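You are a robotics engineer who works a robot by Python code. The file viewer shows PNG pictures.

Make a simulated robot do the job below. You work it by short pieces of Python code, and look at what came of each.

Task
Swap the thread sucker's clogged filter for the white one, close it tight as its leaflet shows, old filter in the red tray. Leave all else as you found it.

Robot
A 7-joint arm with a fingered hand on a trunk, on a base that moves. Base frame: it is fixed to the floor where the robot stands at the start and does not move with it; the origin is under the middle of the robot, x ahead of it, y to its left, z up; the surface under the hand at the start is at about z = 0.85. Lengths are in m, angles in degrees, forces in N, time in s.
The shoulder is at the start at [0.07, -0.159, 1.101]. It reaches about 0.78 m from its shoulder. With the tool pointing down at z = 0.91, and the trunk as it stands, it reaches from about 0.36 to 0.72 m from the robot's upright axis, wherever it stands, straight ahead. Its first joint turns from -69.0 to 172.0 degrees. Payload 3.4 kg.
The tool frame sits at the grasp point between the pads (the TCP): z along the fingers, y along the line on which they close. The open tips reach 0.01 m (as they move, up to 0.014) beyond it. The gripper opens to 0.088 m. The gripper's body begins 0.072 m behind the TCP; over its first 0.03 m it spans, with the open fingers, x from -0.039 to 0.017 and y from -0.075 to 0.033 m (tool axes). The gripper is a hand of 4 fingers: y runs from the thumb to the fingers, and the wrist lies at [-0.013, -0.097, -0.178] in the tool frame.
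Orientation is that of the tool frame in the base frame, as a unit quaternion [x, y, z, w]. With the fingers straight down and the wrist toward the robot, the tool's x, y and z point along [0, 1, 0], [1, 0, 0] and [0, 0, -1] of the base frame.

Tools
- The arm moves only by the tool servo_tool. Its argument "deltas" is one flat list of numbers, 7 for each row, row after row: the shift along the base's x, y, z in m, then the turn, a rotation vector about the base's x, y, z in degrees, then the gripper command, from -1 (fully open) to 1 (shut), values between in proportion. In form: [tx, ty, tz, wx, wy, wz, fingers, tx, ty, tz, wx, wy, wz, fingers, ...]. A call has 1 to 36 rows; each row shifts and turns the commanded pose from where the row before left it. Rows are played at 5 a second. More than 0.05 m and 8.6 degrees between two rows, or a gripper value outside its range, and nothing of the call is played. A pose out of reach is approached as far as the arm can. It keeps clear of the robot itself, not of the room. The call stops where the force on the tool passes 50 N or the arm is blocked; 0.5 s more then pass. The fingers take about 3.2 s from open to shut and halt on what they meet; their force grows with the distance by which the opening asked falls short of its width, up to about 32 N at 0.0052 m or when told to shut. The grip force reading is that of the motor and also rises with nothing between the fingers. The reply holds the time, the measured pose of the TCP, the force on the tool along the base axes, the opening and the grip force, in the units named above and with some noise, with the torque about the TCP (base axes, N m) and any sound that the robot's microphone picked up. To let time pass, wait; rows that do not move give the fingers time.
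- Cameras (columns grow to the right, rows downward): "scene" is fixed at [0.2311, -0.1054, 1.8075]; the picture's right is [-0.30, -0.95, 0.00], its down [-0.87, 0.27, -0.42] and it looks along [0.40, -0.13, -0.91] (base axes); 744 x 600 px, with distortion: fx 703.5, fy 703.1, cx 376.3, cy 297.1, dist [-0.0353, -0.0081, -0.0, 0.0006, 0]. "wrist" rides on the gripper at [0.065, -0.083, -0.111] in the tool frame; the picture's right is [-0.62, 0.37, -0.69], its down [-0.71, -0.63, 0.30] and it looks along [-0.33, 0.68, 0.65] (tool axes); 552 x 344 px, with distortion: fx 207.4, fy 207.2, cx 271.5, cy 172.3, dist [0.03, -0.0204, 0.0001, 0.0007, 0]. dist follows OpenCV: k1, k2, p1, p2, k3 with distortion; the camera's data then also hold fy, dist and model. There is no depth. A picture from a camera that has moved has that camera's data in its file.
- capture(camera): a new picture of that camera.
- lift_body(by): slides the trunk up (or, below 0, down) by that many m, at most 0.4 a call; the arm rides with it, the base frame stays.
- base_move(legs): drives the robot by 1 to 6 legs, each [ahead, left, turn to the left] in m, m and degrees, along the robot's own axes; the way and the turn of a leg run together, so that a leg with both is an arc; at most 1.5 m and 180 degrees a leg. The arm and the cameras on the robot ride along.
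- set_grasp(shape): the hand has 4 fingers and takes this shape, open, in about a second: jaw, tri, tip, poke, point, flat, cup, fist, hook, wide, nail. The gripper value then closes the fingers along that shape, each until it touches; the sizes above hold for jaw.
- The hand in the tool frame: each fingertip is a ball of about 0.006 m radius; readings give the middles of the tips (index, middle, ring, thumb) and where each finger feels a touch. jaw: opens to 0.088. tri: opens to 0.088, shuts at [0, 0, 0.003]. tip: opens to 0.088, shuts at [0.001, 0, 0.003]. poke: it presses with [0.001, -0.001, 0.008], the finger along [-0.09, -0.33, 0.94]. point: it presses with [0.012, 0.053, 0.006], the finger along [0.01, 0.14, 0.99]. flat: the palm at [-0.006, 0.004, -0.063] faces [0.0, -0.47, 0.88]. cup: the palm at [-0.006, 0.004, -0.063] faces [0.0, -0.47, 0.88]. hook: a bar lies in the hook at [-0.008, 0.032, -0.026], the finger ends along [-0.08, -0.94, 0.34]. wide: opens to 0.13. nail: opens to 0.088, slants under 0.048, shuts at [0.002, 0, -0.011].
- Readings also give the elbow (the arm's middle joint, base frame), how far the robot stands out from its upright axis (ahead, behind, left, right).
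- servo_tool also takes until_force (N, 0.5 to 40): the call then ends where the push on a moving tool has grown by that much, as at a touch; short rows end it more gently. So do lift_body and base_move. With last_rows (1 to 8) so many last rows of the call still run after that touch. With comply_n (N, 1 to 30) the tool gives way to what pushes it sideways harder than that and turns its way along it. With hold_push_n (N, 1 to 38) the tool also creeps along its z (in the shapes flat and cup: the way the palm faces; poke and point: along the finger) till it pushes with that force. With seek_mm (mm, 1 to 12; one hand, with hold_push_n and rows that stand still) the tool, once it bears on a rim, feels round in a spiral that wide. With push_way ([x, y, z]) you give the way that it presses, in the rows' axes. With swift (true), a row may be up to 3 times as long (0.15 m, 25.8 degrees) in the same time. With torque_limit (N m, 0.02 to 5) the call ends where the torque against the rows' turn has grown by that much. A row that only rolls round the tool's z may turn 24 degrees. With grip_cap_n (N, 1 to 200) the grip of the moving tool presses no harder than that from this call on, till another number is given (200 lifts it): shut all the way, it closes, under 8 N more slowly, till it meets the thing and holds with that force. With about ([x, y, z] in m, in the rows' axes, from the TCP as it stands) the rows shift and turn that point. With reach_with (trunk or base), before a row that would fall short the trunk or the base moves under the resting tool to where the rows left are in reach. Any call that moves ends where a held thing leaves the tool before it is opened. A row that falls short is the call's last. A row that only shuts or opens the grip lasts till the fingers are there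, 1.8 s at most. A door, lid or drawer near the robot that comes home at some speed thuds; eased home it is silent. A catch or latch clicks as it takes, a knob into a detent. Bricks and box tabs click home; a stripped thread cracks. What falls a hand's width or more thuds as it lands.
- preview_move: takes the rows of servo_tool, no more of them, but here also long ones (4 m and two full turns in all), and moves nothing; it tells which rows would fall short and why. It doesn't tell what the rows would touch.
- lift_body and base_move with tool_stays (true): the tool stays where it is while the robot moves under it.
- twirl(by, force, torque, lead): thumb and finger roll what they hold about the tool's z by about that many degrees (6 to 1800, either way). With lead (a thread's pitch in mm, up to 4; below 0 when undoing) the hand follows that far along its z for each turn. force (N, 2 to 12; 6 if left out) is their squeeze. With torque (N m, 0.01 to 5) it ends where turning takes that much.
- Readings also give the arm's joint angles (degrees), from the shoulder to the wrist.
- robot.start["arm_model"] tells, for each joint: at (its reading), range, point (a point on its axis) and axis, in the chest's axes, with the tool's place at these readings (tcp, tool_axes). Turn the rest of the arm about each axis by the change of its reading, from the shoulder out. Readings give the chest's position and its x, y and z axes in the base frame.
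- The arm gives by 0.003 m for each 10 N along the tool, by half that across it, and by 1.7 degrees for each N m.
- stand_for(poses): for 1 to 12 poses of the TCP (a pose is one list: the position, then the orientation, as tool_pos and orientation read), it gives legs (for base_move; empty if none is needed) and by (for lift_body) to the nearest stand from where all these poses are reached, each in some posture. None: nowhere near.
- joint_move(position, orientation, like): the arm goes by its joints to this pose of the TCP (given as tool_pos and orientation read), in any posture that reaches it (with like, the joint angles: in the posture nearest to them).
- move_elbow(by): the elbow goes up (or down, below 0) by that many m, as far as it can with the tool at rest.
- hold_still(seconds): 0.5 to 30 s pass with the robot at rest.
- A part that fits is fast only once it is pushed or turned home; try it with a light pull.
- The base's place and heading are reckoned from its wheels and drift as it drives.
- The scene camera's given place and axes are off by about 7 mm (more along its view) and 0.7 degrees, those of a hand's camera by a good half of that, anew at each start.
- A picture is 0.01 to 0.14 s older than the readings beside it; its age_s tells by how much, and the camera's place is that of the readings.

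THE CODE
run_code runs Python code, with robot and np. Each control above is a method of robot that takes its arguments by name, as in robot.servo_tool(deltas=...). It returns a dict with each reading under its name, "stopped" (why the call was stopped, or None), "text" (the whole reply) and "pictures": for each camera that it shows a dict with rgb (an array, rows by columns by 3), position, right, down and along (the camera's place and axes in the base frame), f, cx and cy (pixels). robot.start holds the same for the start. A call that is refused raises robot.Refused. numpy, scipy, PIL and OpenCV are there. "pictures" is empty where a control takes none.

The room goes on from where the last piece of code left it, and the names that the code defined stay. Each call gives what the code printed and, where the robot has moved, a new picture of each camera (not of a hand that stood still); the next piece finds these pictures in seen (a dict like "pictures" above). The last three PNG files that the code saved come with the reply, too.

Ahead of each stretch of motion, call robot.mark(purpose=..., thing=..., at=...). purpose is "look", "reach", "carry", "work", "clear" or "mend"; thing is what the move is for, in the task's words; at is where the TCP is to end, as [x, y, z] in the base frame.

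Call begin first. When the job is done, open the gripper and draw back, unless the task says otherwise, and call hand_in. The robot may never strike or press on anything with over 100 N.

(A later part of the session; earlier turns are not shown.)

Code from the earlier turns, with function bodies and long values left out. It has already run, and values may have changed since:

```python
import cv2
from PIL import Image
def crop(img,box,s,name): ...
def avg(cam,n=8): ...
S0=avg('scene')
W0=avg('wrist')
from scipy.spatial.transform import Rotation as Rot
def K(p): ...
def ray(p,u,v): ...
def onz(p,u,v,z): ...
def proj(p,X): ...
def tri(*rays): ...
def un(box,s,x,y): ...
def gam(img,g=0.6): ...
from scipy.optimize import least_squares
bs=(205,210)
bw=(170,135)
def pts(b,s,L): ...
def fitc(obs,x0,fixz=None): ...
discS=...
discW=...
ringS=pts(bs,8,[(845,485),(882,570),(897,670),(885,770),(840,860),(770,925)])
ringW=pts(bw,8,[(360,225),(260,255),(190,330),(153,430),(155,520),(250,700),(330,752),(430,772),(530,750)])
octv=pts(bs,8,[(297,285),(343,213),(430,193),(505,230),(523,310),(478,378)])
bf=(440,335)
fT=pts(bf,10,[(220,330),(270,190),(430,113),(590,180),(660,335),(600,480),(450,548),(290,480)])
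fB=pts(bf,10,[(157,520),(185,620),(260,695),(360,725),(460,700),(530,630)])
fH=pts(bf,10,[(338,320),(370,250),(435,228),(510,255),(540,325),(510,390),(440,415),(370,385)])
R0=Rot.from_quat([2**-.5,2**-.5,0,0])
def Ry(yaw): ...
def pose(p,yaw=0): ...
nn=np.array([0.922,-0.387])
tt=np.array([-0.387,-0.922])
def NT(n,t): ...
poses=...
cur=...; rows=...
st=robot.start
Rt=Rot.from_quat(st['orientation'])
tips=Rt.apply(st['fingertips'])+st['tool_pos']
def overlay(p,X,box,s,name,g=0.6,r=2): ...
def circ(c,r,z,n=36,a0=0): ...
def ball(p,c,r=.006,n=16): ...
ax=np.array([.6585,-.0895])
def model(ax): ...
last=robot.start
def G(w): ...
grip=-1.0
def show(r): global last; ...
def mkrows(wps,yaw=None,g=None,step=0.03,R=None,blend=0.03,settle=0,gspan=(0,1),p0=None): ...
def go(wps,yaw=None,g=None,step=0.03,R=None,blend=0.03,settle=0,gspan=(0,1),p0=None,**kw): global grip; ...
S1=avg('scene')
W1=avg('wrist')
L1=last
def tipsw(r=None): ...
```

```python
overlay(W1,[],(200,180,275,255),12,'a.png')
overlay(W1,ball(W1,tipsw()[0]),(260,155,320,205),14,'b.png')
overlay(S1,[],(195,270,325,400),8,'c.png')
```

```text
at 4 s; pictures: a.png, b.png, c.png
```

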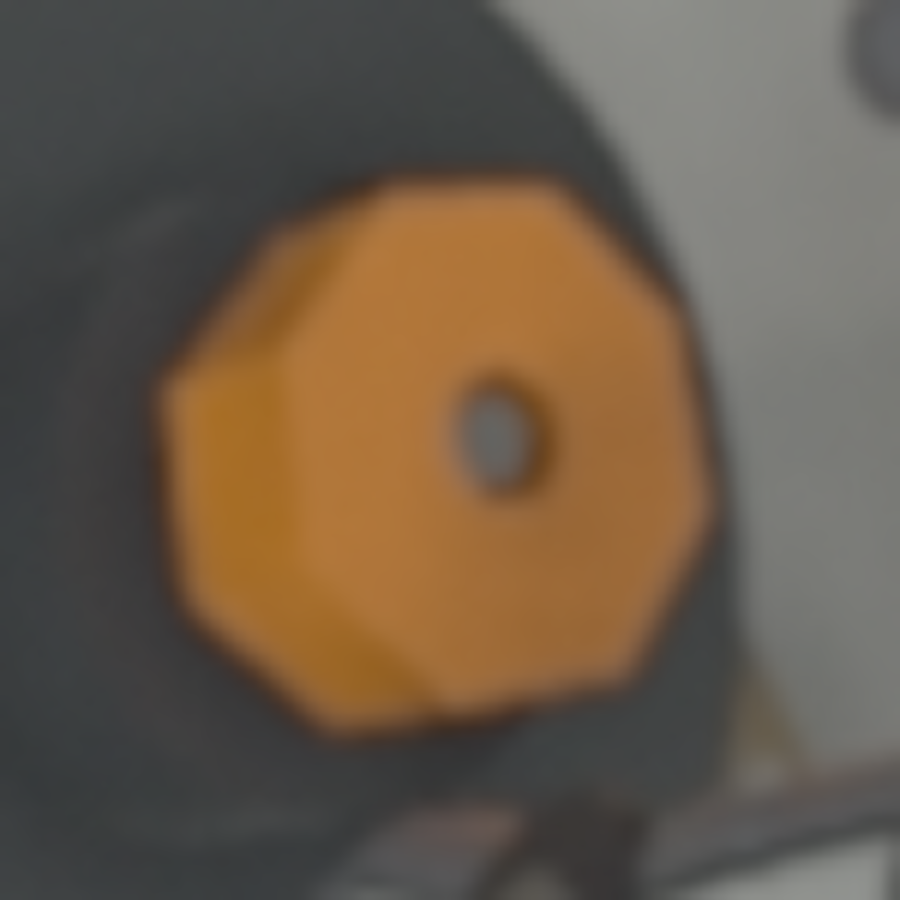

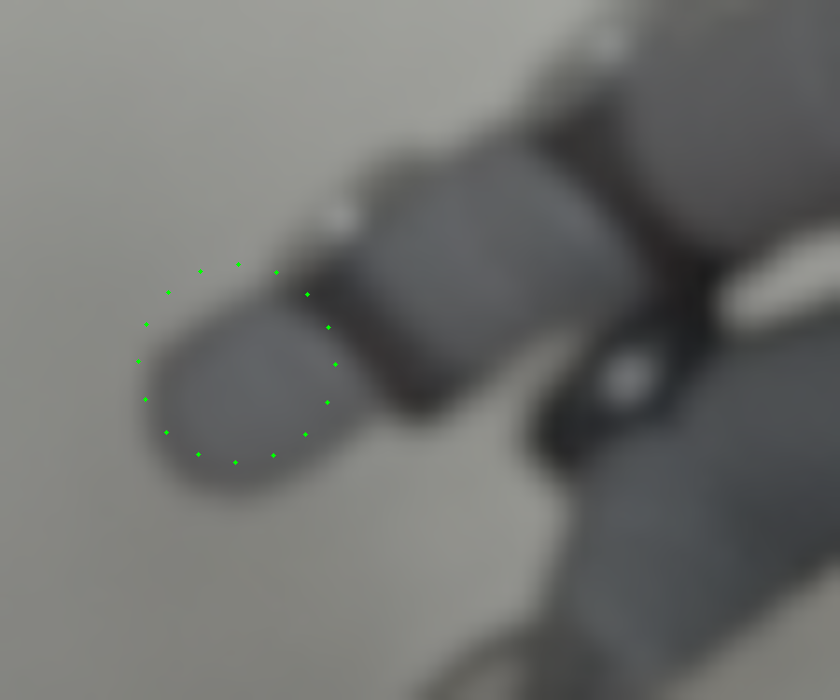

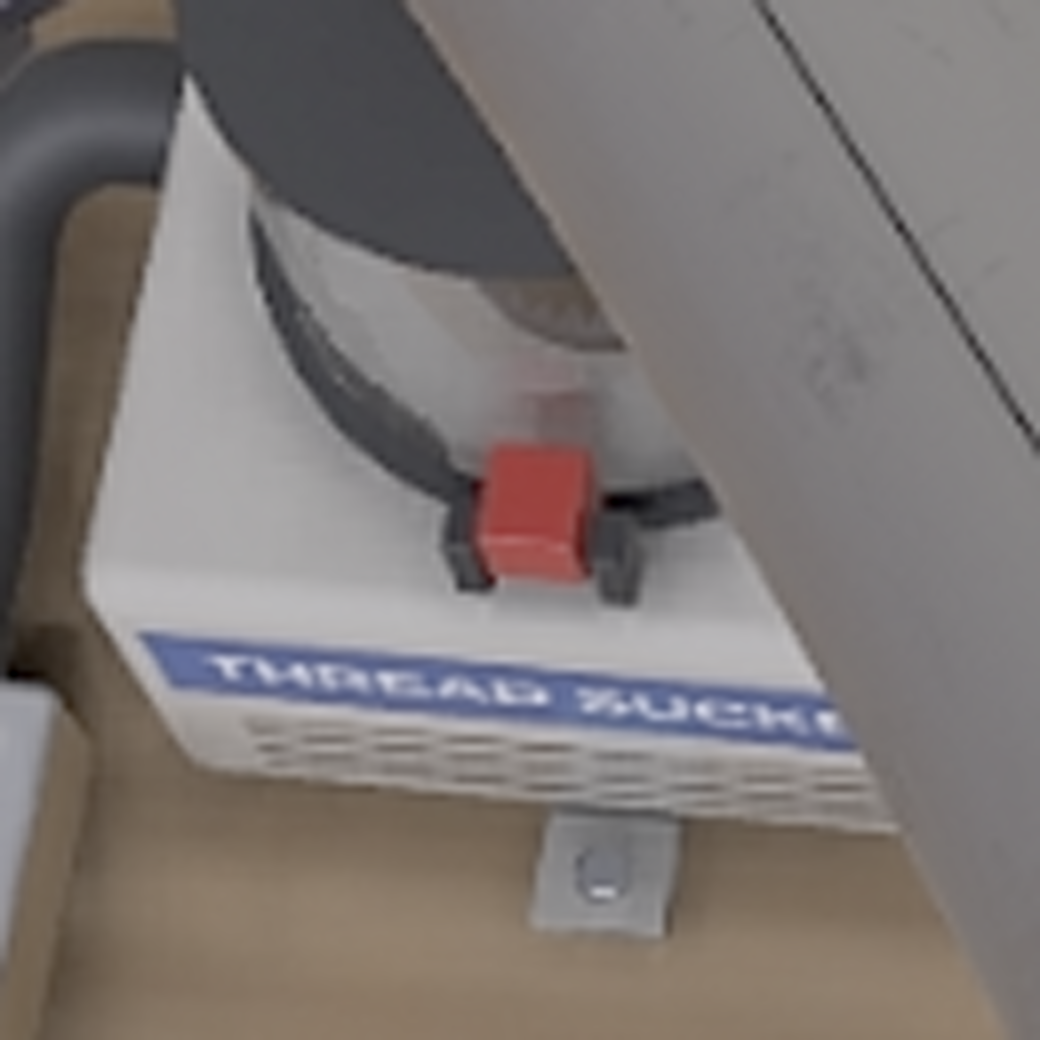

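```python
def adj(p,c):
    M=np.stack([p['right'],p['down'],p['along']],1)
    q=dict(p);q['position']=np.array(p['position'])+M@c[:3]
    M2=M@Rot.from_rotvec(c[3:6]).as_matrix()
    q['right'],q['down'],q['along']=M2.T
    return q
nutT1=pts((200,180),12,[(385,178),(560,178),(678,310),(716,515),(630,685),(445,712),(305,565),(280,350)])
nutB1=pts((200,180),12,[(158,388),(183,602),(325,742)])
for v in nutT1: 
    d=onz(W1,*v,1.0725)[:2]-ax;print(np.degrees(np.arctan2(d[1],d[0])).round(),end=' ')
print()
disc1=pts((130,150),5,[(372,78),(235,118),(140,205),(85,310),(67,410),(88,535),(160,650),(265,715),(370,731),(480,703),(460,93),(535,135),(594,197)])
discS1=pts((195,270),8,[(188,75),(250,165),(340,232),(450,272),(560,278)])
tipobs=[(W0,tips[0],un((170,135),6,658,198)),(W0,tips[1],un((170,135),6,714,262)),(W0,tips[2],un((170,135),6,785,320)),(W1,tipsw(L1)[0],un((260,155),14,232,405)))]
ptobs=[[(S1,un((195,270),8,604,872)),(W0,un((120,110),5,170,595))],
       [(S0,un((130,200),4,78,825)),(W0,(66,151))],
       [(S0,un((130,200),4,928,519)),(W0,un((120,110),5,518,748)),(W1,un((130,150),5,277,843))],
       [(S1,un((195,270),8,137,632)),(W0,un((120,110),5,183,337))]]
P0=[tri(*[ray(p,*uv) for p,uv in o])[0] for o in ptobs];print(P0)
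def res(x):
    cw,cs=x[:6],x[6:12];a=x[12:14];zt,h,r,ph,zd,rd=x[14:20];Pp=x[20:].reshape(-1,3)
    A=lambda p:adj(p,cs if p['f']>500 else cw)
    R=[cw[:3]/.0025,cw[3:]/np.radians(.3),cs[:3]/np.array([.004,.004,.007]),cs[3:]/np.radians(.45)]
    V=circ(a,r,zt,8,ph);Vb=circ(a,r,zt-h,8,ph)
    for p,L,VV in ((W1,nutT1,V),(W1,nutB1,Vb),(S0,octv,V)):
        pr=proj(A(p),VV)
        for uv in L:
            d=pr-uv;R.append(d[np.argmin((d**2).sum(1))]/.5)
    for p,L in ((S0,discS),(S1,discS1),(W0,discW),(W1,disc1)):
        q=A(p)
        R.append([(min(np.linalg.norm(onz(q,*uv,zz)[:2]-a) for zz in (zd,zd-.003))-rd)/.001 for uv in L])
    for p,X,uv in tipobs: R.append((proj(A(p),X)[0]-uv)/1.0)
    for o,X in zip(ptobs,Pp):
        for p,uv in o: R.append((proj(A(p),X)[0]-uv)/.8)
    return np.concatenate(R)
x0=np.r_[np.zeros(12),ax,1.0725,.014,.0175,-23,1.033,.056,np.ravel(P0)]
s=least_squares(res,x0,x_scale='jac');x=s.x
sd=np.sqrt(np.diag(np.linalg.inv(s.jac.T@s.jac)))
print(x[:6],x[6:12],x[12:20],sd[12:20],x[20:].reshape(-1,3),np.std(s.fun),sep='\n')
cw,cs=x[:6].copy(),x[6:12].copy()
```

```text
Traceback (most recent call last):
  File "code7", line 14
    tipobs=[(W0,tips[0],un((170,135),6,658,198)),(W0,tips[1],un((170,135),6,714,262)),(W0,tips[2],un((170,135),6,785,320)),(W1,tipsw(L1)[0],un((260,155),14,232,405)))]
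                                                                                                                                                                     ^
SyntaxError: closing parenthesis ')' does not match opening parenthesis '['
at 4 s; pictures: none, as the robot has not moved
```

```python
def adj(p,c):
    M=np.stack([p['right'],p['down'],p['along']],1)
    q=dict(p);q['position']=np.array(p['position'])+M@c[:3]
    M2=M@Rot.from_rotvec(c[3:6]).as_matrix()
    q['right'],q['down'],q['along']=M2.T
    return q
nutT1=pts((200,180),12,[(385,178),(560,178),(678,310),(716,515),(630,685),(445,712),(305,565),(280,350)])
nutB1=pts((200,180),12,[(158,388),(183,602),(325,742)])
disc1=pts((130,150),5,[(372,78),(235,118),(140,205),(85,310),(67,410),(88,535),(160,650),(265,715),(370,731),(480,703),(460,93),(535,135),(594,197)])
discS1=pts((195,270),8,[(188,75),(250,165),(340,232),(450,272),(560,278)])
tipobs=[(W0,tips[0],un((170,135),6,658,198)),(W0,tips[1],un((170,135),6,714,262)),(W0,tips[2],un((170,135),6,785,320)),(W1,tipsw(L1)[0],un((260,155),14,232,405))]
ptobs=[[(S1,un((195,270),8,604,872)),(W0,un((120,110),5,170,595))],
       [(S0,un((130,200),4,78,825)),(W0,(66,151))],
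       [(S0,un((130,200),4,928,519)),(W0,un((120,110),5,518,748)),(W1,un((130,150),5,277,843))],
       [(S1,un((195,270),8,137,632)),(W0,un((120,110),5,183,337))]]
P0=[tri(*[ray(p,*uv) for p,uv in o])[0] for o in ptobs];print(P0)
def res(x):
    cw,cs=x[:6],x[6:12];a=x[12:14];zt,h,r,ph,zd,rd=x[14:20];Pp=x[20:].reshape(-1,3)
    A=lambda p:adj(p,cs if p['f']>500 else cw)
    R=[cw[:3]/.0025,cw[3:]/np.radians(.3),cs[:3]/np.array([.004,.004,.007]),cs[3:]/np.radians(.45)]
    V=circ(a,r,zt,8,ph);Vb=circ(a,r,zt-h,8,ph)
    for p,L,VV in ((W1,nutT1,V),(W1,nutB1,Vb),(S0,octv,V)):
        pr=proj(A(p),VV)
        for uv in L:
            d=pr-uv;R.append(d[np.argmin((d**2).sum(1))]/.5)
    for p,L in ((S0,discS),(S1,discS1),(W0,discW),(W1,disc1)):
        q=A(p)
        R.append([(min(np.linalg.norm(onz(q,*uv,zz)[:2]-a) for zz in (zd,zd-.003))-rd)/.001 for uv in L])
    for p,X,uv in tipobs: R.append((proj(A(p),X)[0]-uv)/1.0)
    for o,X in zip(ptobs,Pp):
        for p,uv in o: R.append((proj(A(p),X)[0]-uv)/.8)
    return np.concatenate(R)
x0=np.r_[np.zeros(12),ax,1.0725,.014,.0175,-23,1.033,.056,np.ravel(P0)]
s=least_squares(res,x0,x_scale='jac');x=s.x
sd=np.sqrt(np.diag(np.linalg.inv(s.jac.T@s.jac)))
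print(x[:6],x[6:12],x[12:20],sd[12:20],x[20:].reshape(-1,3),np.std(s.fun),sep='\n')
cw,cs=x[:6].copy(),x[6:12].copy()
```

```text
[array([ 0.5754, -0.0546,  0.8423]), array([0.5785, 0.1137, 0.8664]), array([ 0.6057, -0.2008,  0.8514]), array([0.6163, 0.0073, 0.912 ])]
[-0.0011 -0.0017 -0.0001  0.0001  0.0039  0.0047]
[-0.0011 -0.0011  0.0071  0.0008 -0.0051 -0.0025]
[  0.6563  -0.0865   1.0787   0.0138   0.0175 -23.3958   1.0386   0.0548]
[0.0018 0.0012 0.0019 0.0005 0.0002 0.4381 0.002  0.0004]
[[ 0.5744 -0.0511  0.8548]
 [ 0.5847  0.1188  0.8569]
 [ 0.6057 -0.1952  0.8591]
 [ 0.6117  0.0089  0.9286]]
0.6117965239323596
at 4 s; pictures: none, as the robot has not moved
```

```python
robot.mark(purpose='reach',thing='orange nut',at=[.6565,-.087,1.075])
go([[.6565,-.087,1.075]],yaw=0,g=G(.044),step=.01,settle=2)
W2=avg('wrist');L2=last
ax=x[12:14].copy()
def nutm(a,zt,ph=-23.4): return np.vstack([circ(a,.0175,zt,8,ph),circ(a,.0175,zt-.0138,8,ph)])
q=adj(W2,cw)
overlay(q,np.vstack([nutm(ax,1.0787)]+[ball(q,t) for t in tipsw()[[0,3]]]),(205,165,315,275),9,'a.png')
```

```text
time: 5.2
tool_pos: [0.6554, -0.086, 1.0733]
orientation: [0.707, 0.707, 0.0, 0.0]
force: [-0.9, 0.1, 0.5]
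mean force: [-0.05, -0.44, -0.01]
wrist_torque: [0.0, 0.04, 0.02]
width: 0.0428
finger_force: 0.1
shape: tip
fingertips: [[-0.0002, 0.0276, 0.0046], [-0.0069, -0.003, -0.0399], [-0.02, -0.0057, -0.0468], [0.0003, -0.0285, 0.0033]]
joint angles: [139.2, 1.3, 14.7, 64.3, -22.9, -40.7, 19.7]
joints allow a turn about the tool's z of: [60.0, -60.0]
robot x, y, heading: [0.002, -0.0006, 0.2]
chest position: [0.0016, -0.0015, 1.1011]
at 5 s; pictures: scene, wrist, a.png
```

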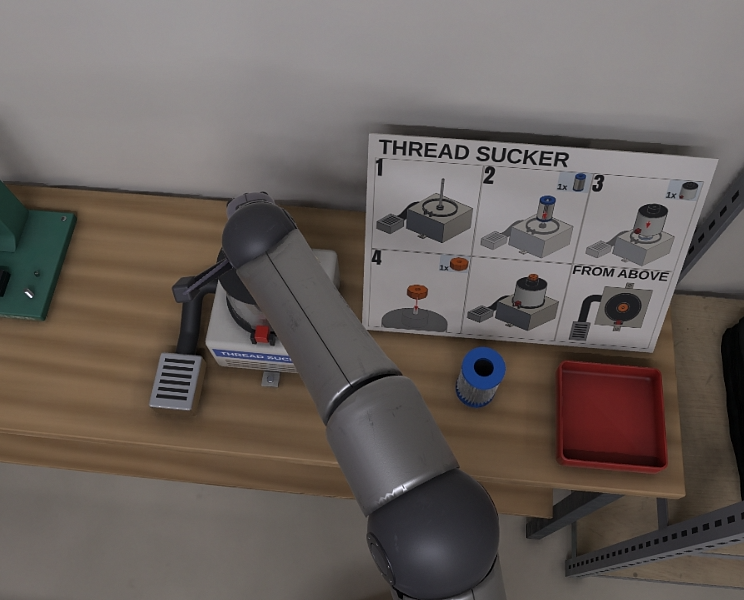

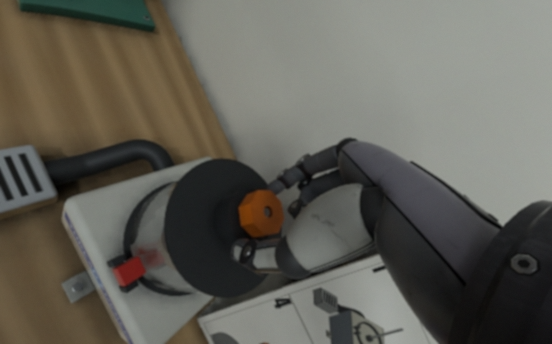

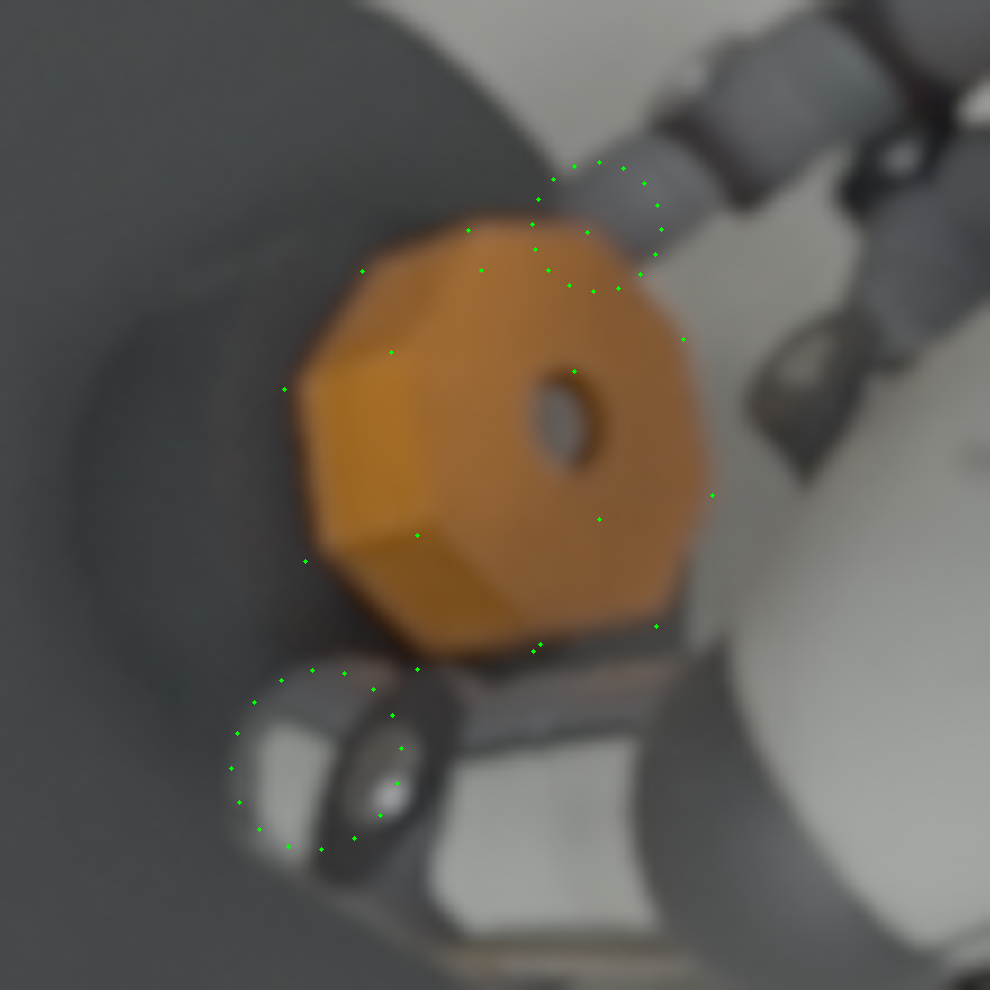

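```python
camoff=R0.inv().apply(W0['position']-np.array(robot.start['tool_pos']))
for w in (W1,W2): print(w['position']-R0.apply(camoff))
print(robot.capture(camera='wrist')['text'])
def hold(g,n=1,**kw):
    global grip
    r=robot.servo_tool(deltas=[0,0,0,0,0,0,float(g)]*n,**kw);grip=float(g);return show(r)
robot.mark(purpose='reach',thing='orange nut',at=[.6565,-.087,1.075])
r=robot.servo_tool(deltas=[.001,-.001,.0015,0,0,0,grip, 0,0,0,0,0,0,1, 0,0,0,0,0,0,1, 0,0,0,0,0,0,1],grip_cap_n=5);grip=1.0;show(r)
W3=avg('wrist');L3=last
q=adj(W3,cw);print(tipsw())
overlay(q,np.vstack([nutm(ax,1.0787)]+[ball(q,t) for t in tipsw()[[0,3]]]),(205,165,315,275),9,'a.png')
```

```text
[ 0.6578 -0.0914  1.0968]
[ 0.655  -0.0857  1.0757]
taken
time: 7.3
tool_pos: [0.6577, -0.0875, 1.0748]
orientation: [0.707, 0.707, 0.0, 0.0]
force: [1.0, 0.5, 0.8]
mean force: [1.06, 0.2, 0.15]
wrist_torque: [0.0, -0.03, 0.0]
width: 0.0284
finger_force: 5.1
shape: tip
fingertips: [[-0.0003, 0.0217, 0.0032], [-0.007, -0.0025, -0.0468], [-0.0202, -0.0067, -0.0517], [-0.0002, -0.0171, 0.0023]]
touch: [[-0.0001, 0.018, 0.0026], -, -, [-0.0004, -0.0133, 0.0026]]
joint angles: [139.0, 1.4, 14.8, 63.7, -22.8, -41.1, 19.4]
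joints allow a turn about the tool's z of: [60.0, -60.0]
robot x, y, heading: [0.002, -0.0006, 0.2]
chest position: [0.0013, -0.0006, 1.1014]
[[ 0.6794 -0.0878  1.0716]
 [ 0.6552 -0.0945  1.1216]
 [ 0.651  -0.1077  1.1265]
 [ 0.6406 -0.0877  1.0725]]
at 7 s; pictures: scene, wrist, a.png
```

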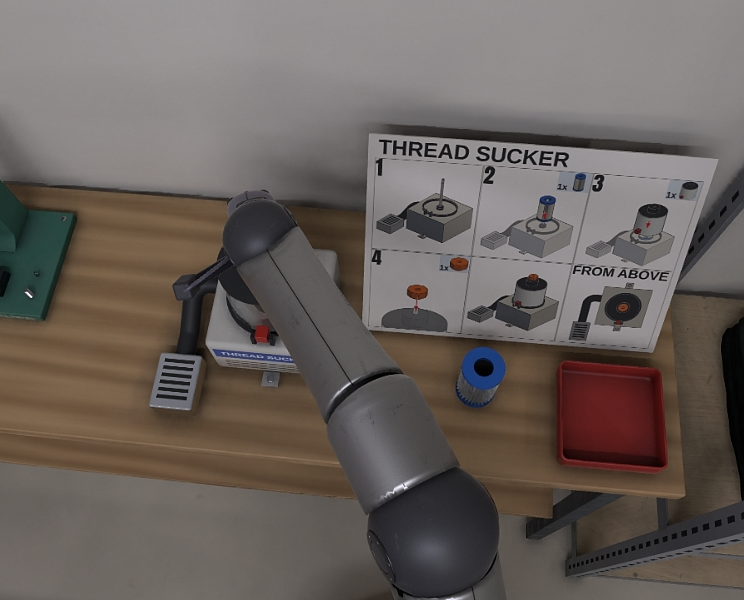

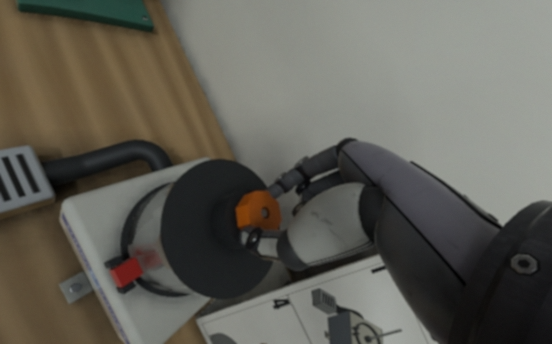

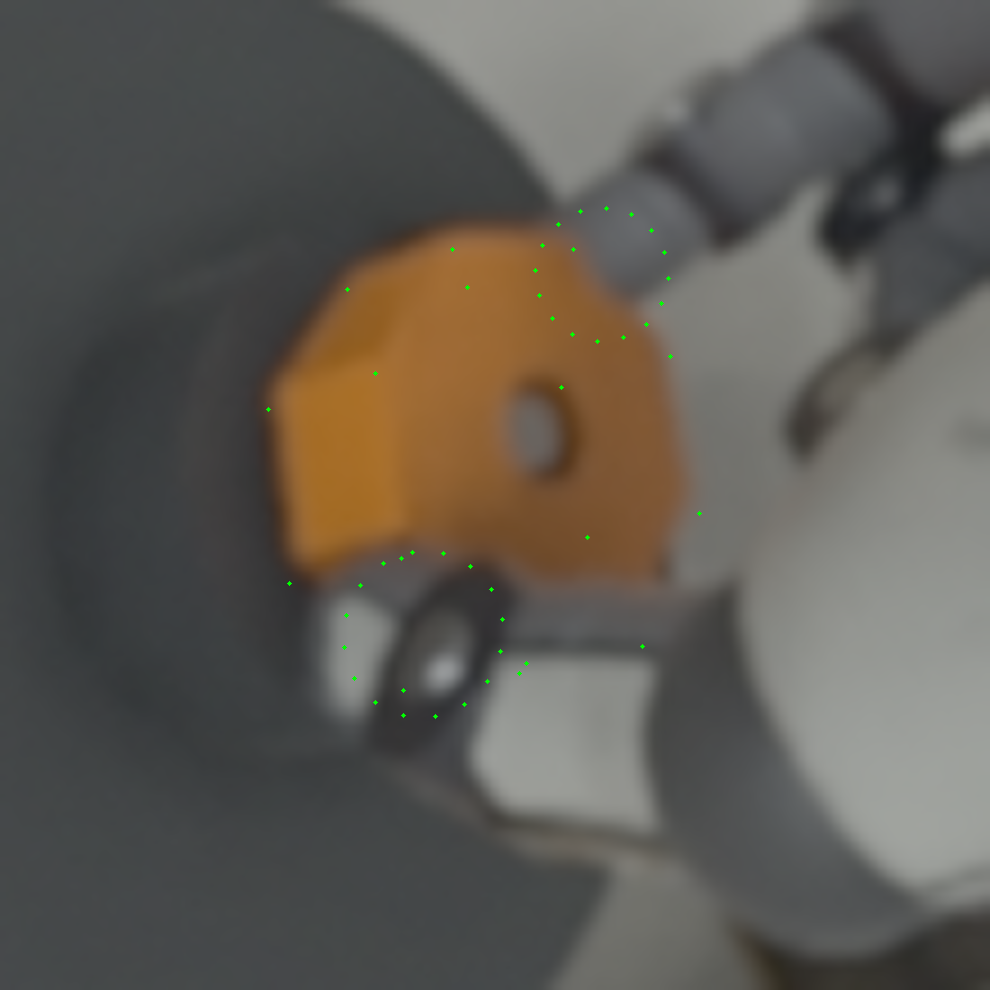

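```python
def avg(cam,n=8):
    ims=[];ps=[]
    for i in range(n):
        p=robot.capture(camera=cam)['pictures'][cam]
        ims.append(p['rgb'].astype(np.float32));ps.append(np.r_[p['position'],p['right'],p['down'],p['along']])
    p=dict(p); p['rgb']=np.mean(ims,0);m=np.mean(ps,0);p['sd']=np.std(ps,0)
    p['position'],p['right'],p['down'],p['along']=m.reshape(4,3)
    return p
W3=avg('wrist',12);print(W3['position'],W3['sd'],camoff,W3['position']-R0.apply([.065,-.083,-.111]))
for w in (W0,W1,W2,W3): print(w['position'],w['right'],w['along'])
print(robot.capture(camera='wrist').keys())
overlay(W3,[],(205,165,315,275),9,'a.png')
```

```text
[ 0.575  -0.0215  1.1878] [0. 0. 0. 0. 0. 0. 0. 0. 0. 0. 0. 0.] [ 0.0641 -0.0818 -0.1114] [ 0.658  -0.0865  1.0768]
[0.4638 0.0068 1.2571] [ 0.3695 -0.6198  0.6923] [ 0.6825 -0.3245 -0.6548]
[ 0.576  -0.0273  1.2082] [ 0.3676 -0.6217  0.6916] [ 0.6839 -0.3232 -0.6541]
[ 0.5732 -0.0216  1.1871] [ 0.3707 -0.6203  0.6912] [ 0.682  -0.3234 -0.6559]
[ 0.575  -0.0215  1.1878] [ 0.3682 -0.6221  0.6909] [ 0.6821 -0.3242 -0.6555]
dict_keys(['stopped', 'text', 'taken', 'pictures'])
at 7 s; pictures: a.png
```

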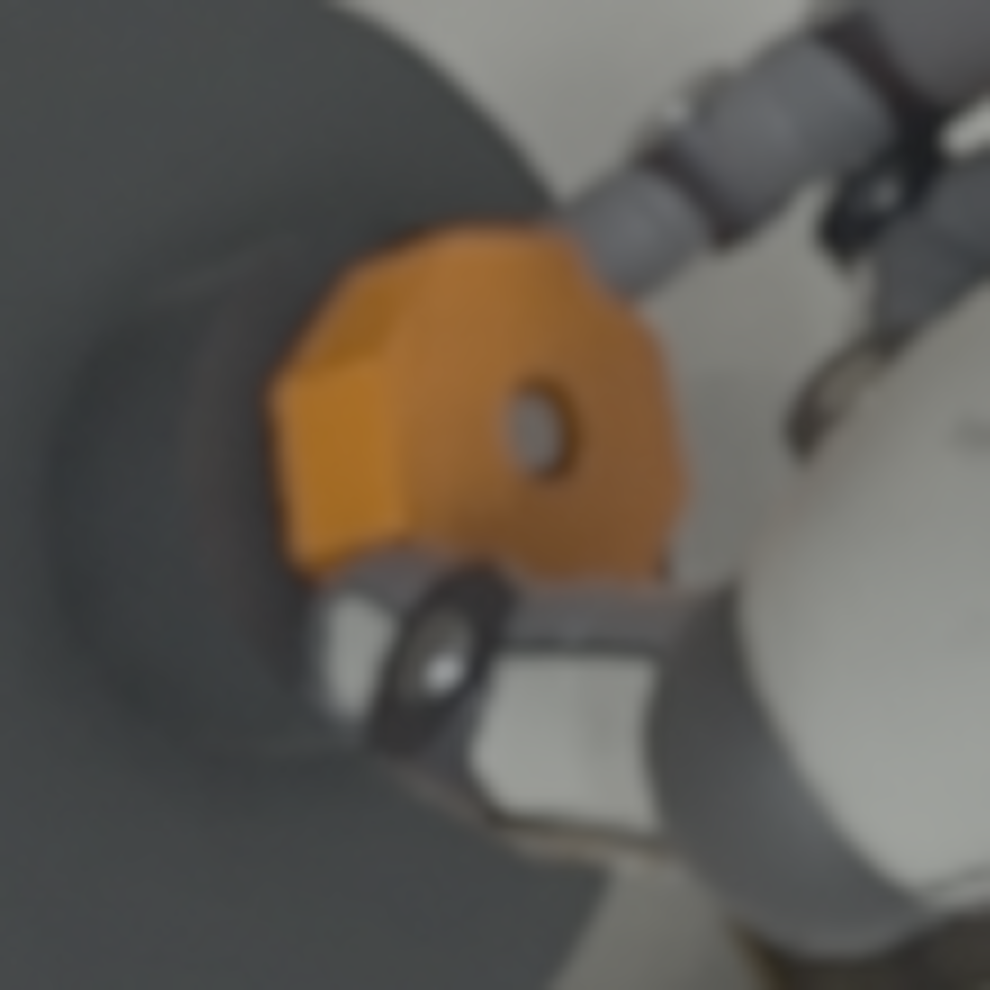

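```python
Mm=np.mean([np.stack([R0.inv().apply(w[k]) for k in ('right','down','along')]) for w in (W0,W1,W2,W3)],0)
def toolcam(w,c=None):
    q=dict(w);q['position']=np.array([.0648,-.0827,-.1114]);q['right'],q['down'],q['along']=Mm
    return adj(q,cw if c is None else c)
T3=pts((205,165),9,[(455,228),(665,340),(690,495),(405,515),(380,352)]);B3=pts((205,165),9,[(270,388),(292,560),(350,272)])
T2=pts((205,165),9,[(472,215),(590,222),(685,330),(712,482),(658,608),(540,630),(428,520),(402,340)]);B2=pts((205,165),9,[(298,380),(320,548),(428,655),(372,262)])
def fitnut(q,T,B,yfix=None,r0=None,ph0=22.5):
    def f(x):
        R=[]
        for L,z in ((T,x[2]),(B,x[2]+x[5])):
            pr=proj(q,circ(x[:2],x[3],z,8,x[4]))
            for uv in L:
                d=pr-uv;R.append(d[np.argmin((d**2).sum(1))]/.5)
        if yfix is not None:R.append([(x[1]-yfix)/.0002])
        if r0 is not None:R.append([(x[3]-r0)/.00005])
        R.append([(x[5]-.014)/.002])
        return np.concatenate(R)
    s=least_squares(f,[0,0.003,0,.0175,ph0,.014],x_scale=[1,1,1,1,1000,1]);return s.x,np.std(s.fun)
for c in (cw,np.zeros(6)):
    print(fitnut(toolcam(W3,c),T3,B3,yfix=.00235),fitnut(toolcam(W3,c),T3,B3,r0=.01732),fitnut(toolcam(W2,c),T2,B2,r0=.01732),sep='\n')
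q=toolcam(W3)
for w,r,i,uv in ((W0,robot.start,0,tipobs[0][2]),(W0,robot.start,1,tipobs[1][2]),(W0,robot.start,2,tipobs[2][2]),(W1,L1,0,tipobs[3][2])): print(proj(q,r['fingertips'][i])[0]-uv)
AM=robot.start['arm_model']
def fk(r):
    p=np.array(AM['tcp']);dq=np.array(r['joint angles'])-np.array(AM['at'])
    for i in range(6,-1,-1):
        Rr=Rot.from_rotvec(np.array(AM['axis'][i])*np.radians(dq[i]));o=np.array(AM['point'][i]);p=Rr.apply(p-o)+o
    return p+np.array([.0013,-.0012,1.1011])
for r in (robot.start,L1,L2,L3): print(fk(r),r['tool_pos'])
```

```text
(array([-0.0008,  0.0023,  0.0005,  0.0174, 24.1683,  0.0145]), np.float64(0.7716891895247849))
(array([-0.0005,  0.002 ,  0.    ,  0.0173, 24.1688,  0.0144]), np.float64(0.7712028517011643))
(array([-0.0002,  0.002 , -0.0028,  0.0173, 23.206 ,  0.0134]), np.float64(0.45199595883016913))
(array([-0.0032,  0.0023,  0.0018,  0.0176, 23.8681,  0.0146]), np.float64(0.799439574820863))
(array([-0.0023,  0.0012,  0.0003,  0.0173, 23.8695,  0.0145]), np.float64(0.7976222890204135))
(array([-0.0019,  0.0013, -0.0025,  0.0173, 22.8749,  0.0134]), np.float64(0.48123593648086077))
[0.899  0.4422]
[ 0.4194 -0.2124]
[0.2287 0.383 ]
[ 0.167  -0.0818]
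[ 0.546  -0.0578  1.1462] [0.5456, -0.0573, 1.1457]
[ 0.6595 -0.0912  1.0979] [0.6594, -0.0917, 1.0978]
[ 0.6556 -0.0858  1.0754] [0.6554, -0.086, 1.0733]
[ 0.6566 -0.0863  1.0768] [0.6577, -0.0875, 1.0748]
at 7 s; pictures: none, as the robot has not moved
```

```python
robot.mark(purpose='work',thing='orange nut',at=[.6594,-.0878,1.073])
g=G(.037)
r=robot.servo_tool(deltas=[0,0,0,0,0,0,g, .0022,-.0007,-.0032,0,0,0,g],grip_cap_n=200);grip=g;show(r);print(fk(r));L4=r
r=show(robot.twirl(by=-360,force=8,lead=-2));print(fk(r));L5=r
W5=avg('wrist')
overlay(W5,[],(205,165,315,275),9,'a.png')
```

```text
time: 8.8
tool_pos: [0.6589, -0.0879, 1.0733]
orientation: [0.707, 0.707, 0.0, 0.0]
force: [0.4, 0.8, 1.0]
wrist_torque: [-0.01, -0.04, -0.03]
width: 0.0365
finger_force: 0.1
shape: tip
fingertips: [[0.0002, 0.0237, 0.0027], [-0.0063, -0.0031, -0.0396], [-0.021, -0.0068, -0.0473], [0.0011, -0.0243, 0.0028]]
joint angles: [138.4, 1.5, 14.8, 63.3, -22.9, -40.9, 19.2]
joints allow a turn about the tool's z of: [60.0, -60.0]
robot x, y, heading: [0.002, -0.0006, 0.2]
chest position: [0.0011, -0.0007, 1.1014]
[ 0.6585 -0.0873  1.0737]
time: 69.9
tool_pos: [0.6601, -0.0881, 1.0743]
orientation: [0.709, 0.705, 0.005, -0.008]
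force: [-0.5, 0.5, 0.0]
mean force: [-0.07, -0.31, 0.02]
wrist_torque: [0.03, 0.01, -0.01]
width: 0.0365
finger_force: 0.1
shape: tip
fingertips: [[-0.0007, 0.0258, 0.0034], [-0.0068, -0.0046, -0.0405], [-0.021, -0.0068, -0.0473], [-0.0003, -0.026, 0.0036]]
joint angles: [127.4, 18.4, 49.1, 61.9, -66.8, -54.8, 36.6]
robot x, y, heading: [0.002, -0.0006, 0.2]
chest position: [0.0011, -0.0008, 1.1013]
fingers rolled: -360.0
strokes: 7
[ 0.6612 -0.0881  1.0765]
at 70 s; pictures: scene, wrist, a.png
```

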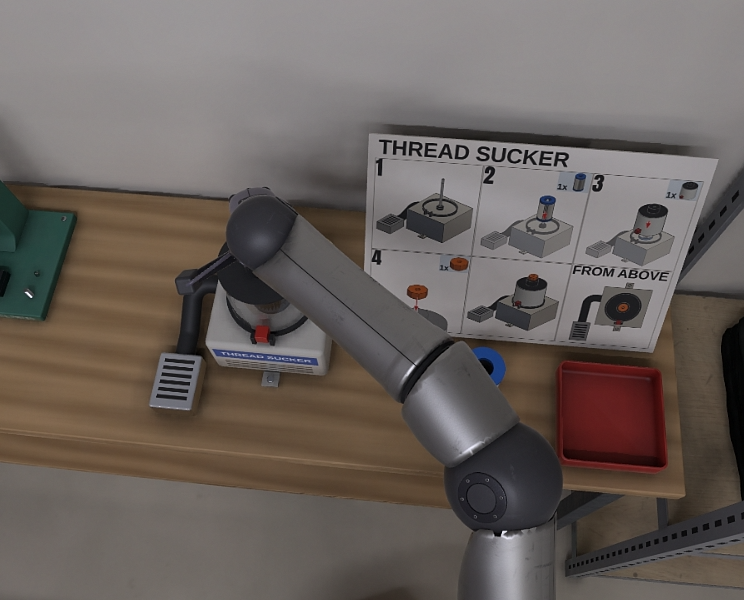

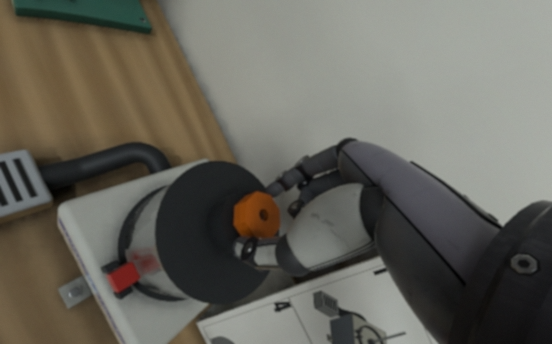

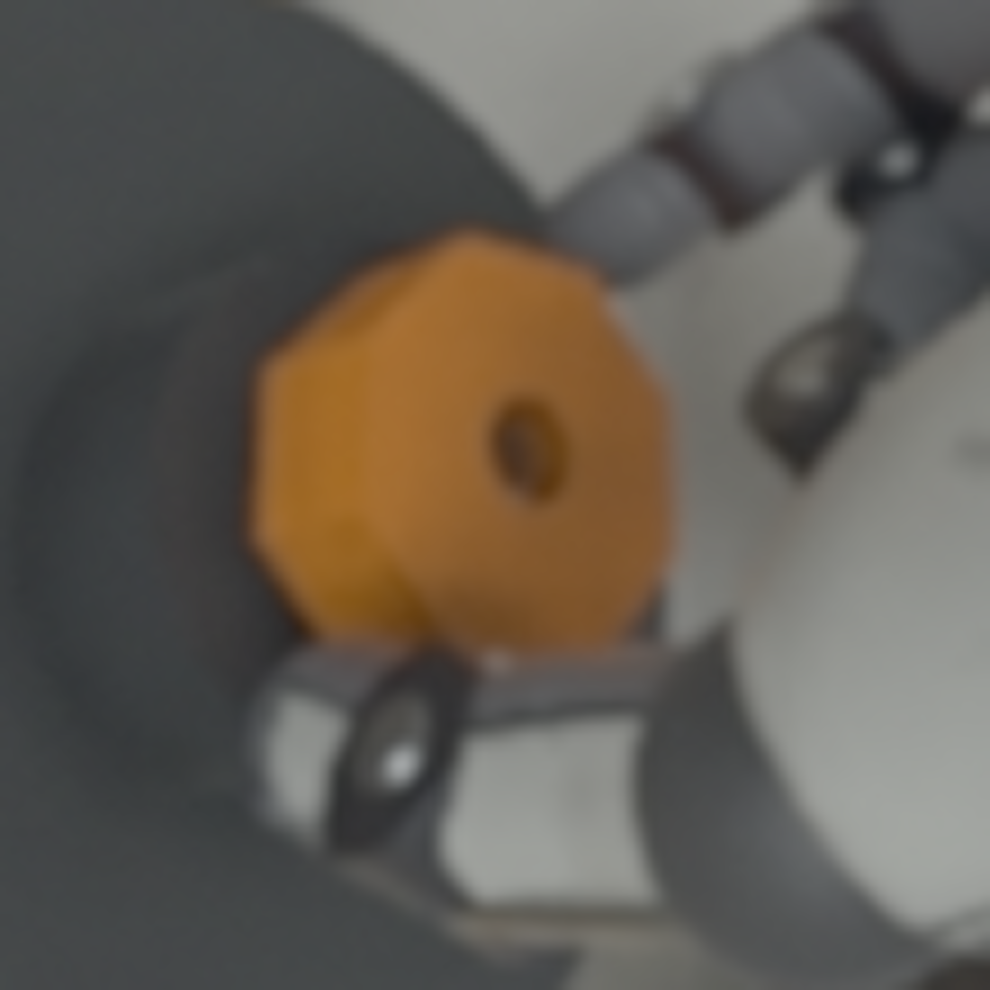

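```python
from scipy.ndimage import map_coordinates,gaussian_filter
def orange(w):
    im=w['rgb'];return (im[...,0]-im[...,2])
def edgepts(img,q,X,cen,rng=4,sign=0,thr=4):
    pr=proj(q,X);c=proj(q,cen)[0];out=[]
    for i,p in enumerate(pr):
        t=pr[min(i+1,len(pr)-1)]-pr[max(i-1,0)];n=np.array([t[1],-t[0]]);n/=np.linalg.norm(n)
        if n@(p-c)<0:n=-n
        ss=np.arange(-rng,rng+.01,.1);v=map_coordinates(img,[p[1]+ss*n[1],p[0]+ss*n[0]],order=3,mode='nearest')
        d=np.gradient(v,ss);d=np.abs(d) if sign==0 else d*sign
        k=np.argmax(d)
        if d[k]>thr and 0<k<len(ss)-1: out.append(p+ss[k]*n)
    return np.array(out)
def arc(c,r,z,a0,a1,n=30):
    a=np.radians(np.linspace(a0,a1,n));return np.stack([c[0]+r*np.cos(a),c[1]+r*np.sin(a),np.full(n,z)],1)
def fitr(q,L,x0,r):
    f=lambda x:np.array([np.linalg.norm(onz(q,u,v,x[2])[:2]-x[:2])-r for u,v in L])
    s=least_squares(f,x0,loss='soft_l1',f_scale=.0003);return s.x,np.median(np.abs(s.fun))
ax=np.array([.6594,-.0878])
T5=pts((205,165),9,[(470,227),(595,272),(670,400),(675,555),(605,655),(372,480),(375,322)]);B5=pts((205,165),9,[(260,360),(248,530)])
def fitnutw(q,T,B,x0,r=.0174,h=.014):
    def f(x):
        R=[]
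        for L,z in ((T,x[2]),(B,x[2]-h)):
            pr=proj(q,circ(x[:2],r,z,8,x[3]))
            for uv in L:
                d=pr-uv;R.append(d[np.argmin((d**2).sum(1))])
        return np.concatenate(R)
    ss=[least_squares(f,list(x0)+[ph],x_scale=[1,1,1,1000]) for ph in (-30,-15,0)]
    s=min(ss,key=lambda s:s.cost);return s.x,np.std(s.fun)
for w,T,B,hole in ((W1,nutT1,nutB1,un((200,180),12,505,437)),(W2,T2,B2,un((205,165),9,568,421)),(W3,T3,B3,un((205,165),9,543,430)),(W5,T5,B5,un((205,165),9,531,451))):
    q=adj(w,cw);g_=w['rgb'].mean(2)
    E=edgepts(g_,q,arc(ax,.0555,1.034,15,215,50),[*ax,1.034],rng=6,sign=1)
    d,e=fitr(q,E,[*ax,1.034],.0555)
    o,dd=ray(q,*hole);t=((d[:2]-o[:2])@dd[:2])/(dd[:2]@dd[:2]);X=o+t*dd
    print(len(E),d,round(e,5),'hole',X,'h',round(X[2]-d[2],4),'nut',fitnutw(q,T,B,[*ax,1.076]))
```

```text
50 [ 0.6563 -0.0864  1.038 ] 0.0002 hole [ 0.6562 -0.0866  1.0783] h 0.0403 nut (array([  0.6556,  -0.0859,   1.08  , -23.2738]), np.float64(0.4166503495524218))
49 [ 0.6567 -0.086   1.0392] 0.00023 hole [ 0.6566 -0.0861  1.0796] h 0.0404 nut (array([  0.6587,  -0.0872,   1.0774, -23.1338]), np.float64(0.2848095868060492))
50 [ 0.657  -0.0849  1.0389] 0.00022 hole [ 0.6569 -0.0851  1.0791] h 0.0403 nut (array([  0.6595,  -0.0868,   1.0763, -24.2097]), np.float64(0.425910091341817))
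48 [ 0.6576 -0.0855  1.0381] 0.0002 hole [ 0.6574 -0.0857  1.0797] h 0.0417 nut (array([  0.6608,  -0.0874,   1.0762, -37.4745]), np.float64(0.6841988807255628))
at 70 s; pictures: none, as the robot has not moved
```

```python
robot.mark(purpose='work',thing='orange nut',at=[.6598,-.0878,1.080])
r=show(robot.twirl(by=-1260,force=8,lead=-1.5));print(fk(r),r['stopped']);L6=r
W6=avg('wrist')
overlay(W6,[],(205,165,315,275),9,'a.png')
```

```text
time: 148.0
tool_pos: [0.6598, -0.087, 1.0763]
orientation: [0.42, 0.908, 0.013, -0.009]
force: [-0.5, 0.4, -0.4]
mean force: [0.43, 0.12, 0.29]
wrist_torque: [0.05, -0.03, 0.01]
width: 0.0358
finger_force: 0.1
shape: tip
fingertips: [[-0.0007, 0.0258, 0.0034], [-0.0064, -0.0026, -0.0393], [-0.021, -0.0068, -0.0473], [-0.0003, -0.026, 0.0036]]
joint angles: [123.2, 18.3, 44.6, 47.8, -26.5, -56.3, -29.1]
robot x, y, heading: [0.002, -0.0006, 0.2]
chest position: [0.0011, -0.0009, 1.1013]
fingers rolled: -340.0
strokes: 10
[ 0.6603 -0.0873  1.0769] None
at 148 s; pictures: scene, wrist, a.png
```

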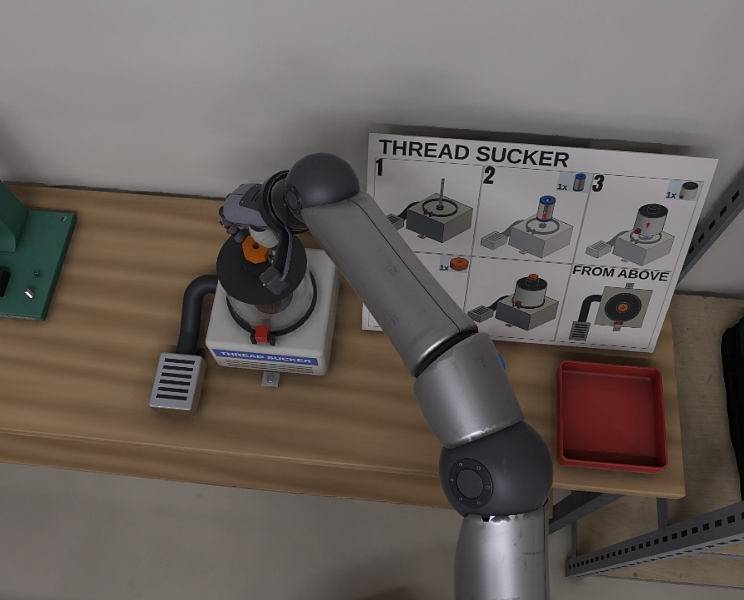

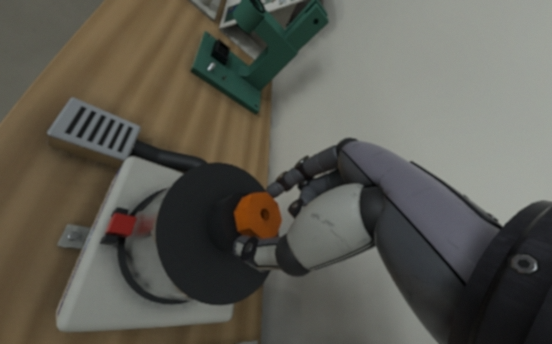

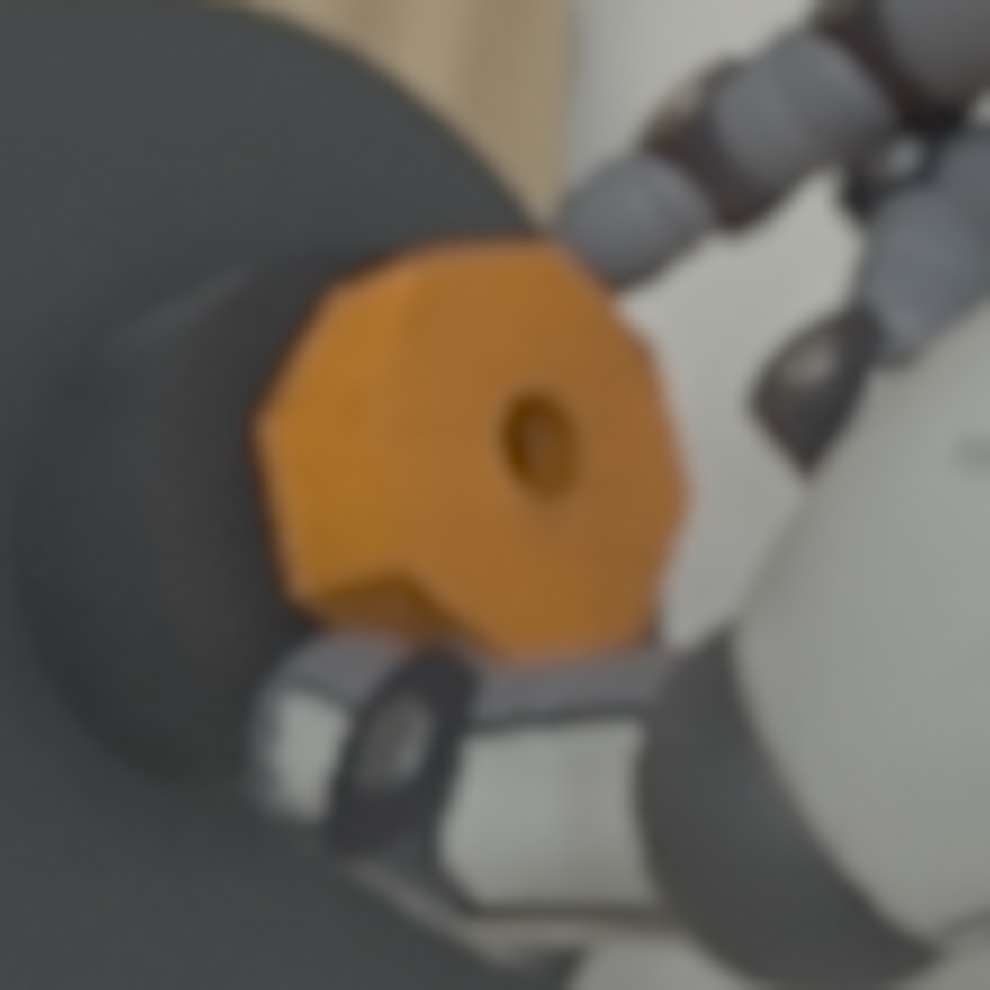

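```python
T6=pts((205,165),9,[(430,248),(550,238),(655,340),(690,498),(645,632),(405,568),(372,385)]);B6=pts((205,165),9,[(255,430),(290,600),(328,298)])
def yawof(r):
    y=Rot.from_quat(r['orientation']).apply([0,1,0]);return np.degrees(np.arctan2(y[1],y[0]))
print(yawof(last),Rot.from_quat(last['orientation']).apply([0,0,1]))
q=adj(W6,cw)
E=edgepts(W6['rgb'].mean(2),q,arc(ax,.0555,1.036,55,255,50),[*ax,1.036],rng=6,sign=1)
d,e=fitr(q,E,[*ax,1.034],.0555)
o,dd=ray(q,*un((205,165),9,540,445));t=((d[:2]-o[:2])@dd[:2])/(dd[:2]@dd[:2]);X=o+t*dd
print(d,e,X,X[2]-d[2],fitnutw(q,T6,B6,[*ax,1.076]))
for a in (-80,-90,-100,-110,-120,20,30,40,50):
    print(a,robot.preview_move(deltas=[0,0,0,0,0,a/10,grip]*10)['text'].split('fingertips')[0][:300])
S6=avg('scene')
overlay(adj(S6,cs),nutm(ax,1.0785),(205,210,345,340),8,'a.png')
```

```text
40.341208014881325 [-0.0054  0.0311 -0.9995]
[ 0.6558 -0.0878  1.0387] 0.0001909370038261568 [ 0.6558 -0.088   1.0819] 0.043206371187427095 (array([  0.6588,  -0.0877,   1.0788, -23.9219]), np.float64(0.359655878999758))
-80 every row is in reach

-90 every row is in reach

-100 every row is in reach

-110 every row is in reach

-120 would fall short: row 10 (row 10: the arm is stretched; short by 0.001 m and 13.0 degrees; no clear posture reaches the last pose from here; it does with the base 0.1 m ahead and 0.0 to the left; it does with the tool turned by [25.0, -17.0, 1.0] degrees about the base axes; with reach_with the robo
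20 every row is in reach

30 every row is in reach

40 would fall short: row 6, 7, 8, 9, 10 (row 6: the arm is stretched; short by 0.001 m and 4.0 degrees; no clear posture reaches the last pose from here; it does with the base 0.1 m ahead and 0.0 to the left; it does with the tool turned by [-5.0, -30.0, 0.0] degrees about the base axes; with reach_wit
50 would fall short: row 5, 6, 7, 8, 9, 10 (row 5: the arm is stretched; short by 0.001 m and 5.0 degrees; no clear posture reaches the last pose from here; it does with the base 0.1 m ahead and 0.0 to the left; it does with the tool turned by [0.0, -30.0, 0.0] degrees about the base axes; with reach_w
at 148 s; pictures: scene, wrist, a.png
```

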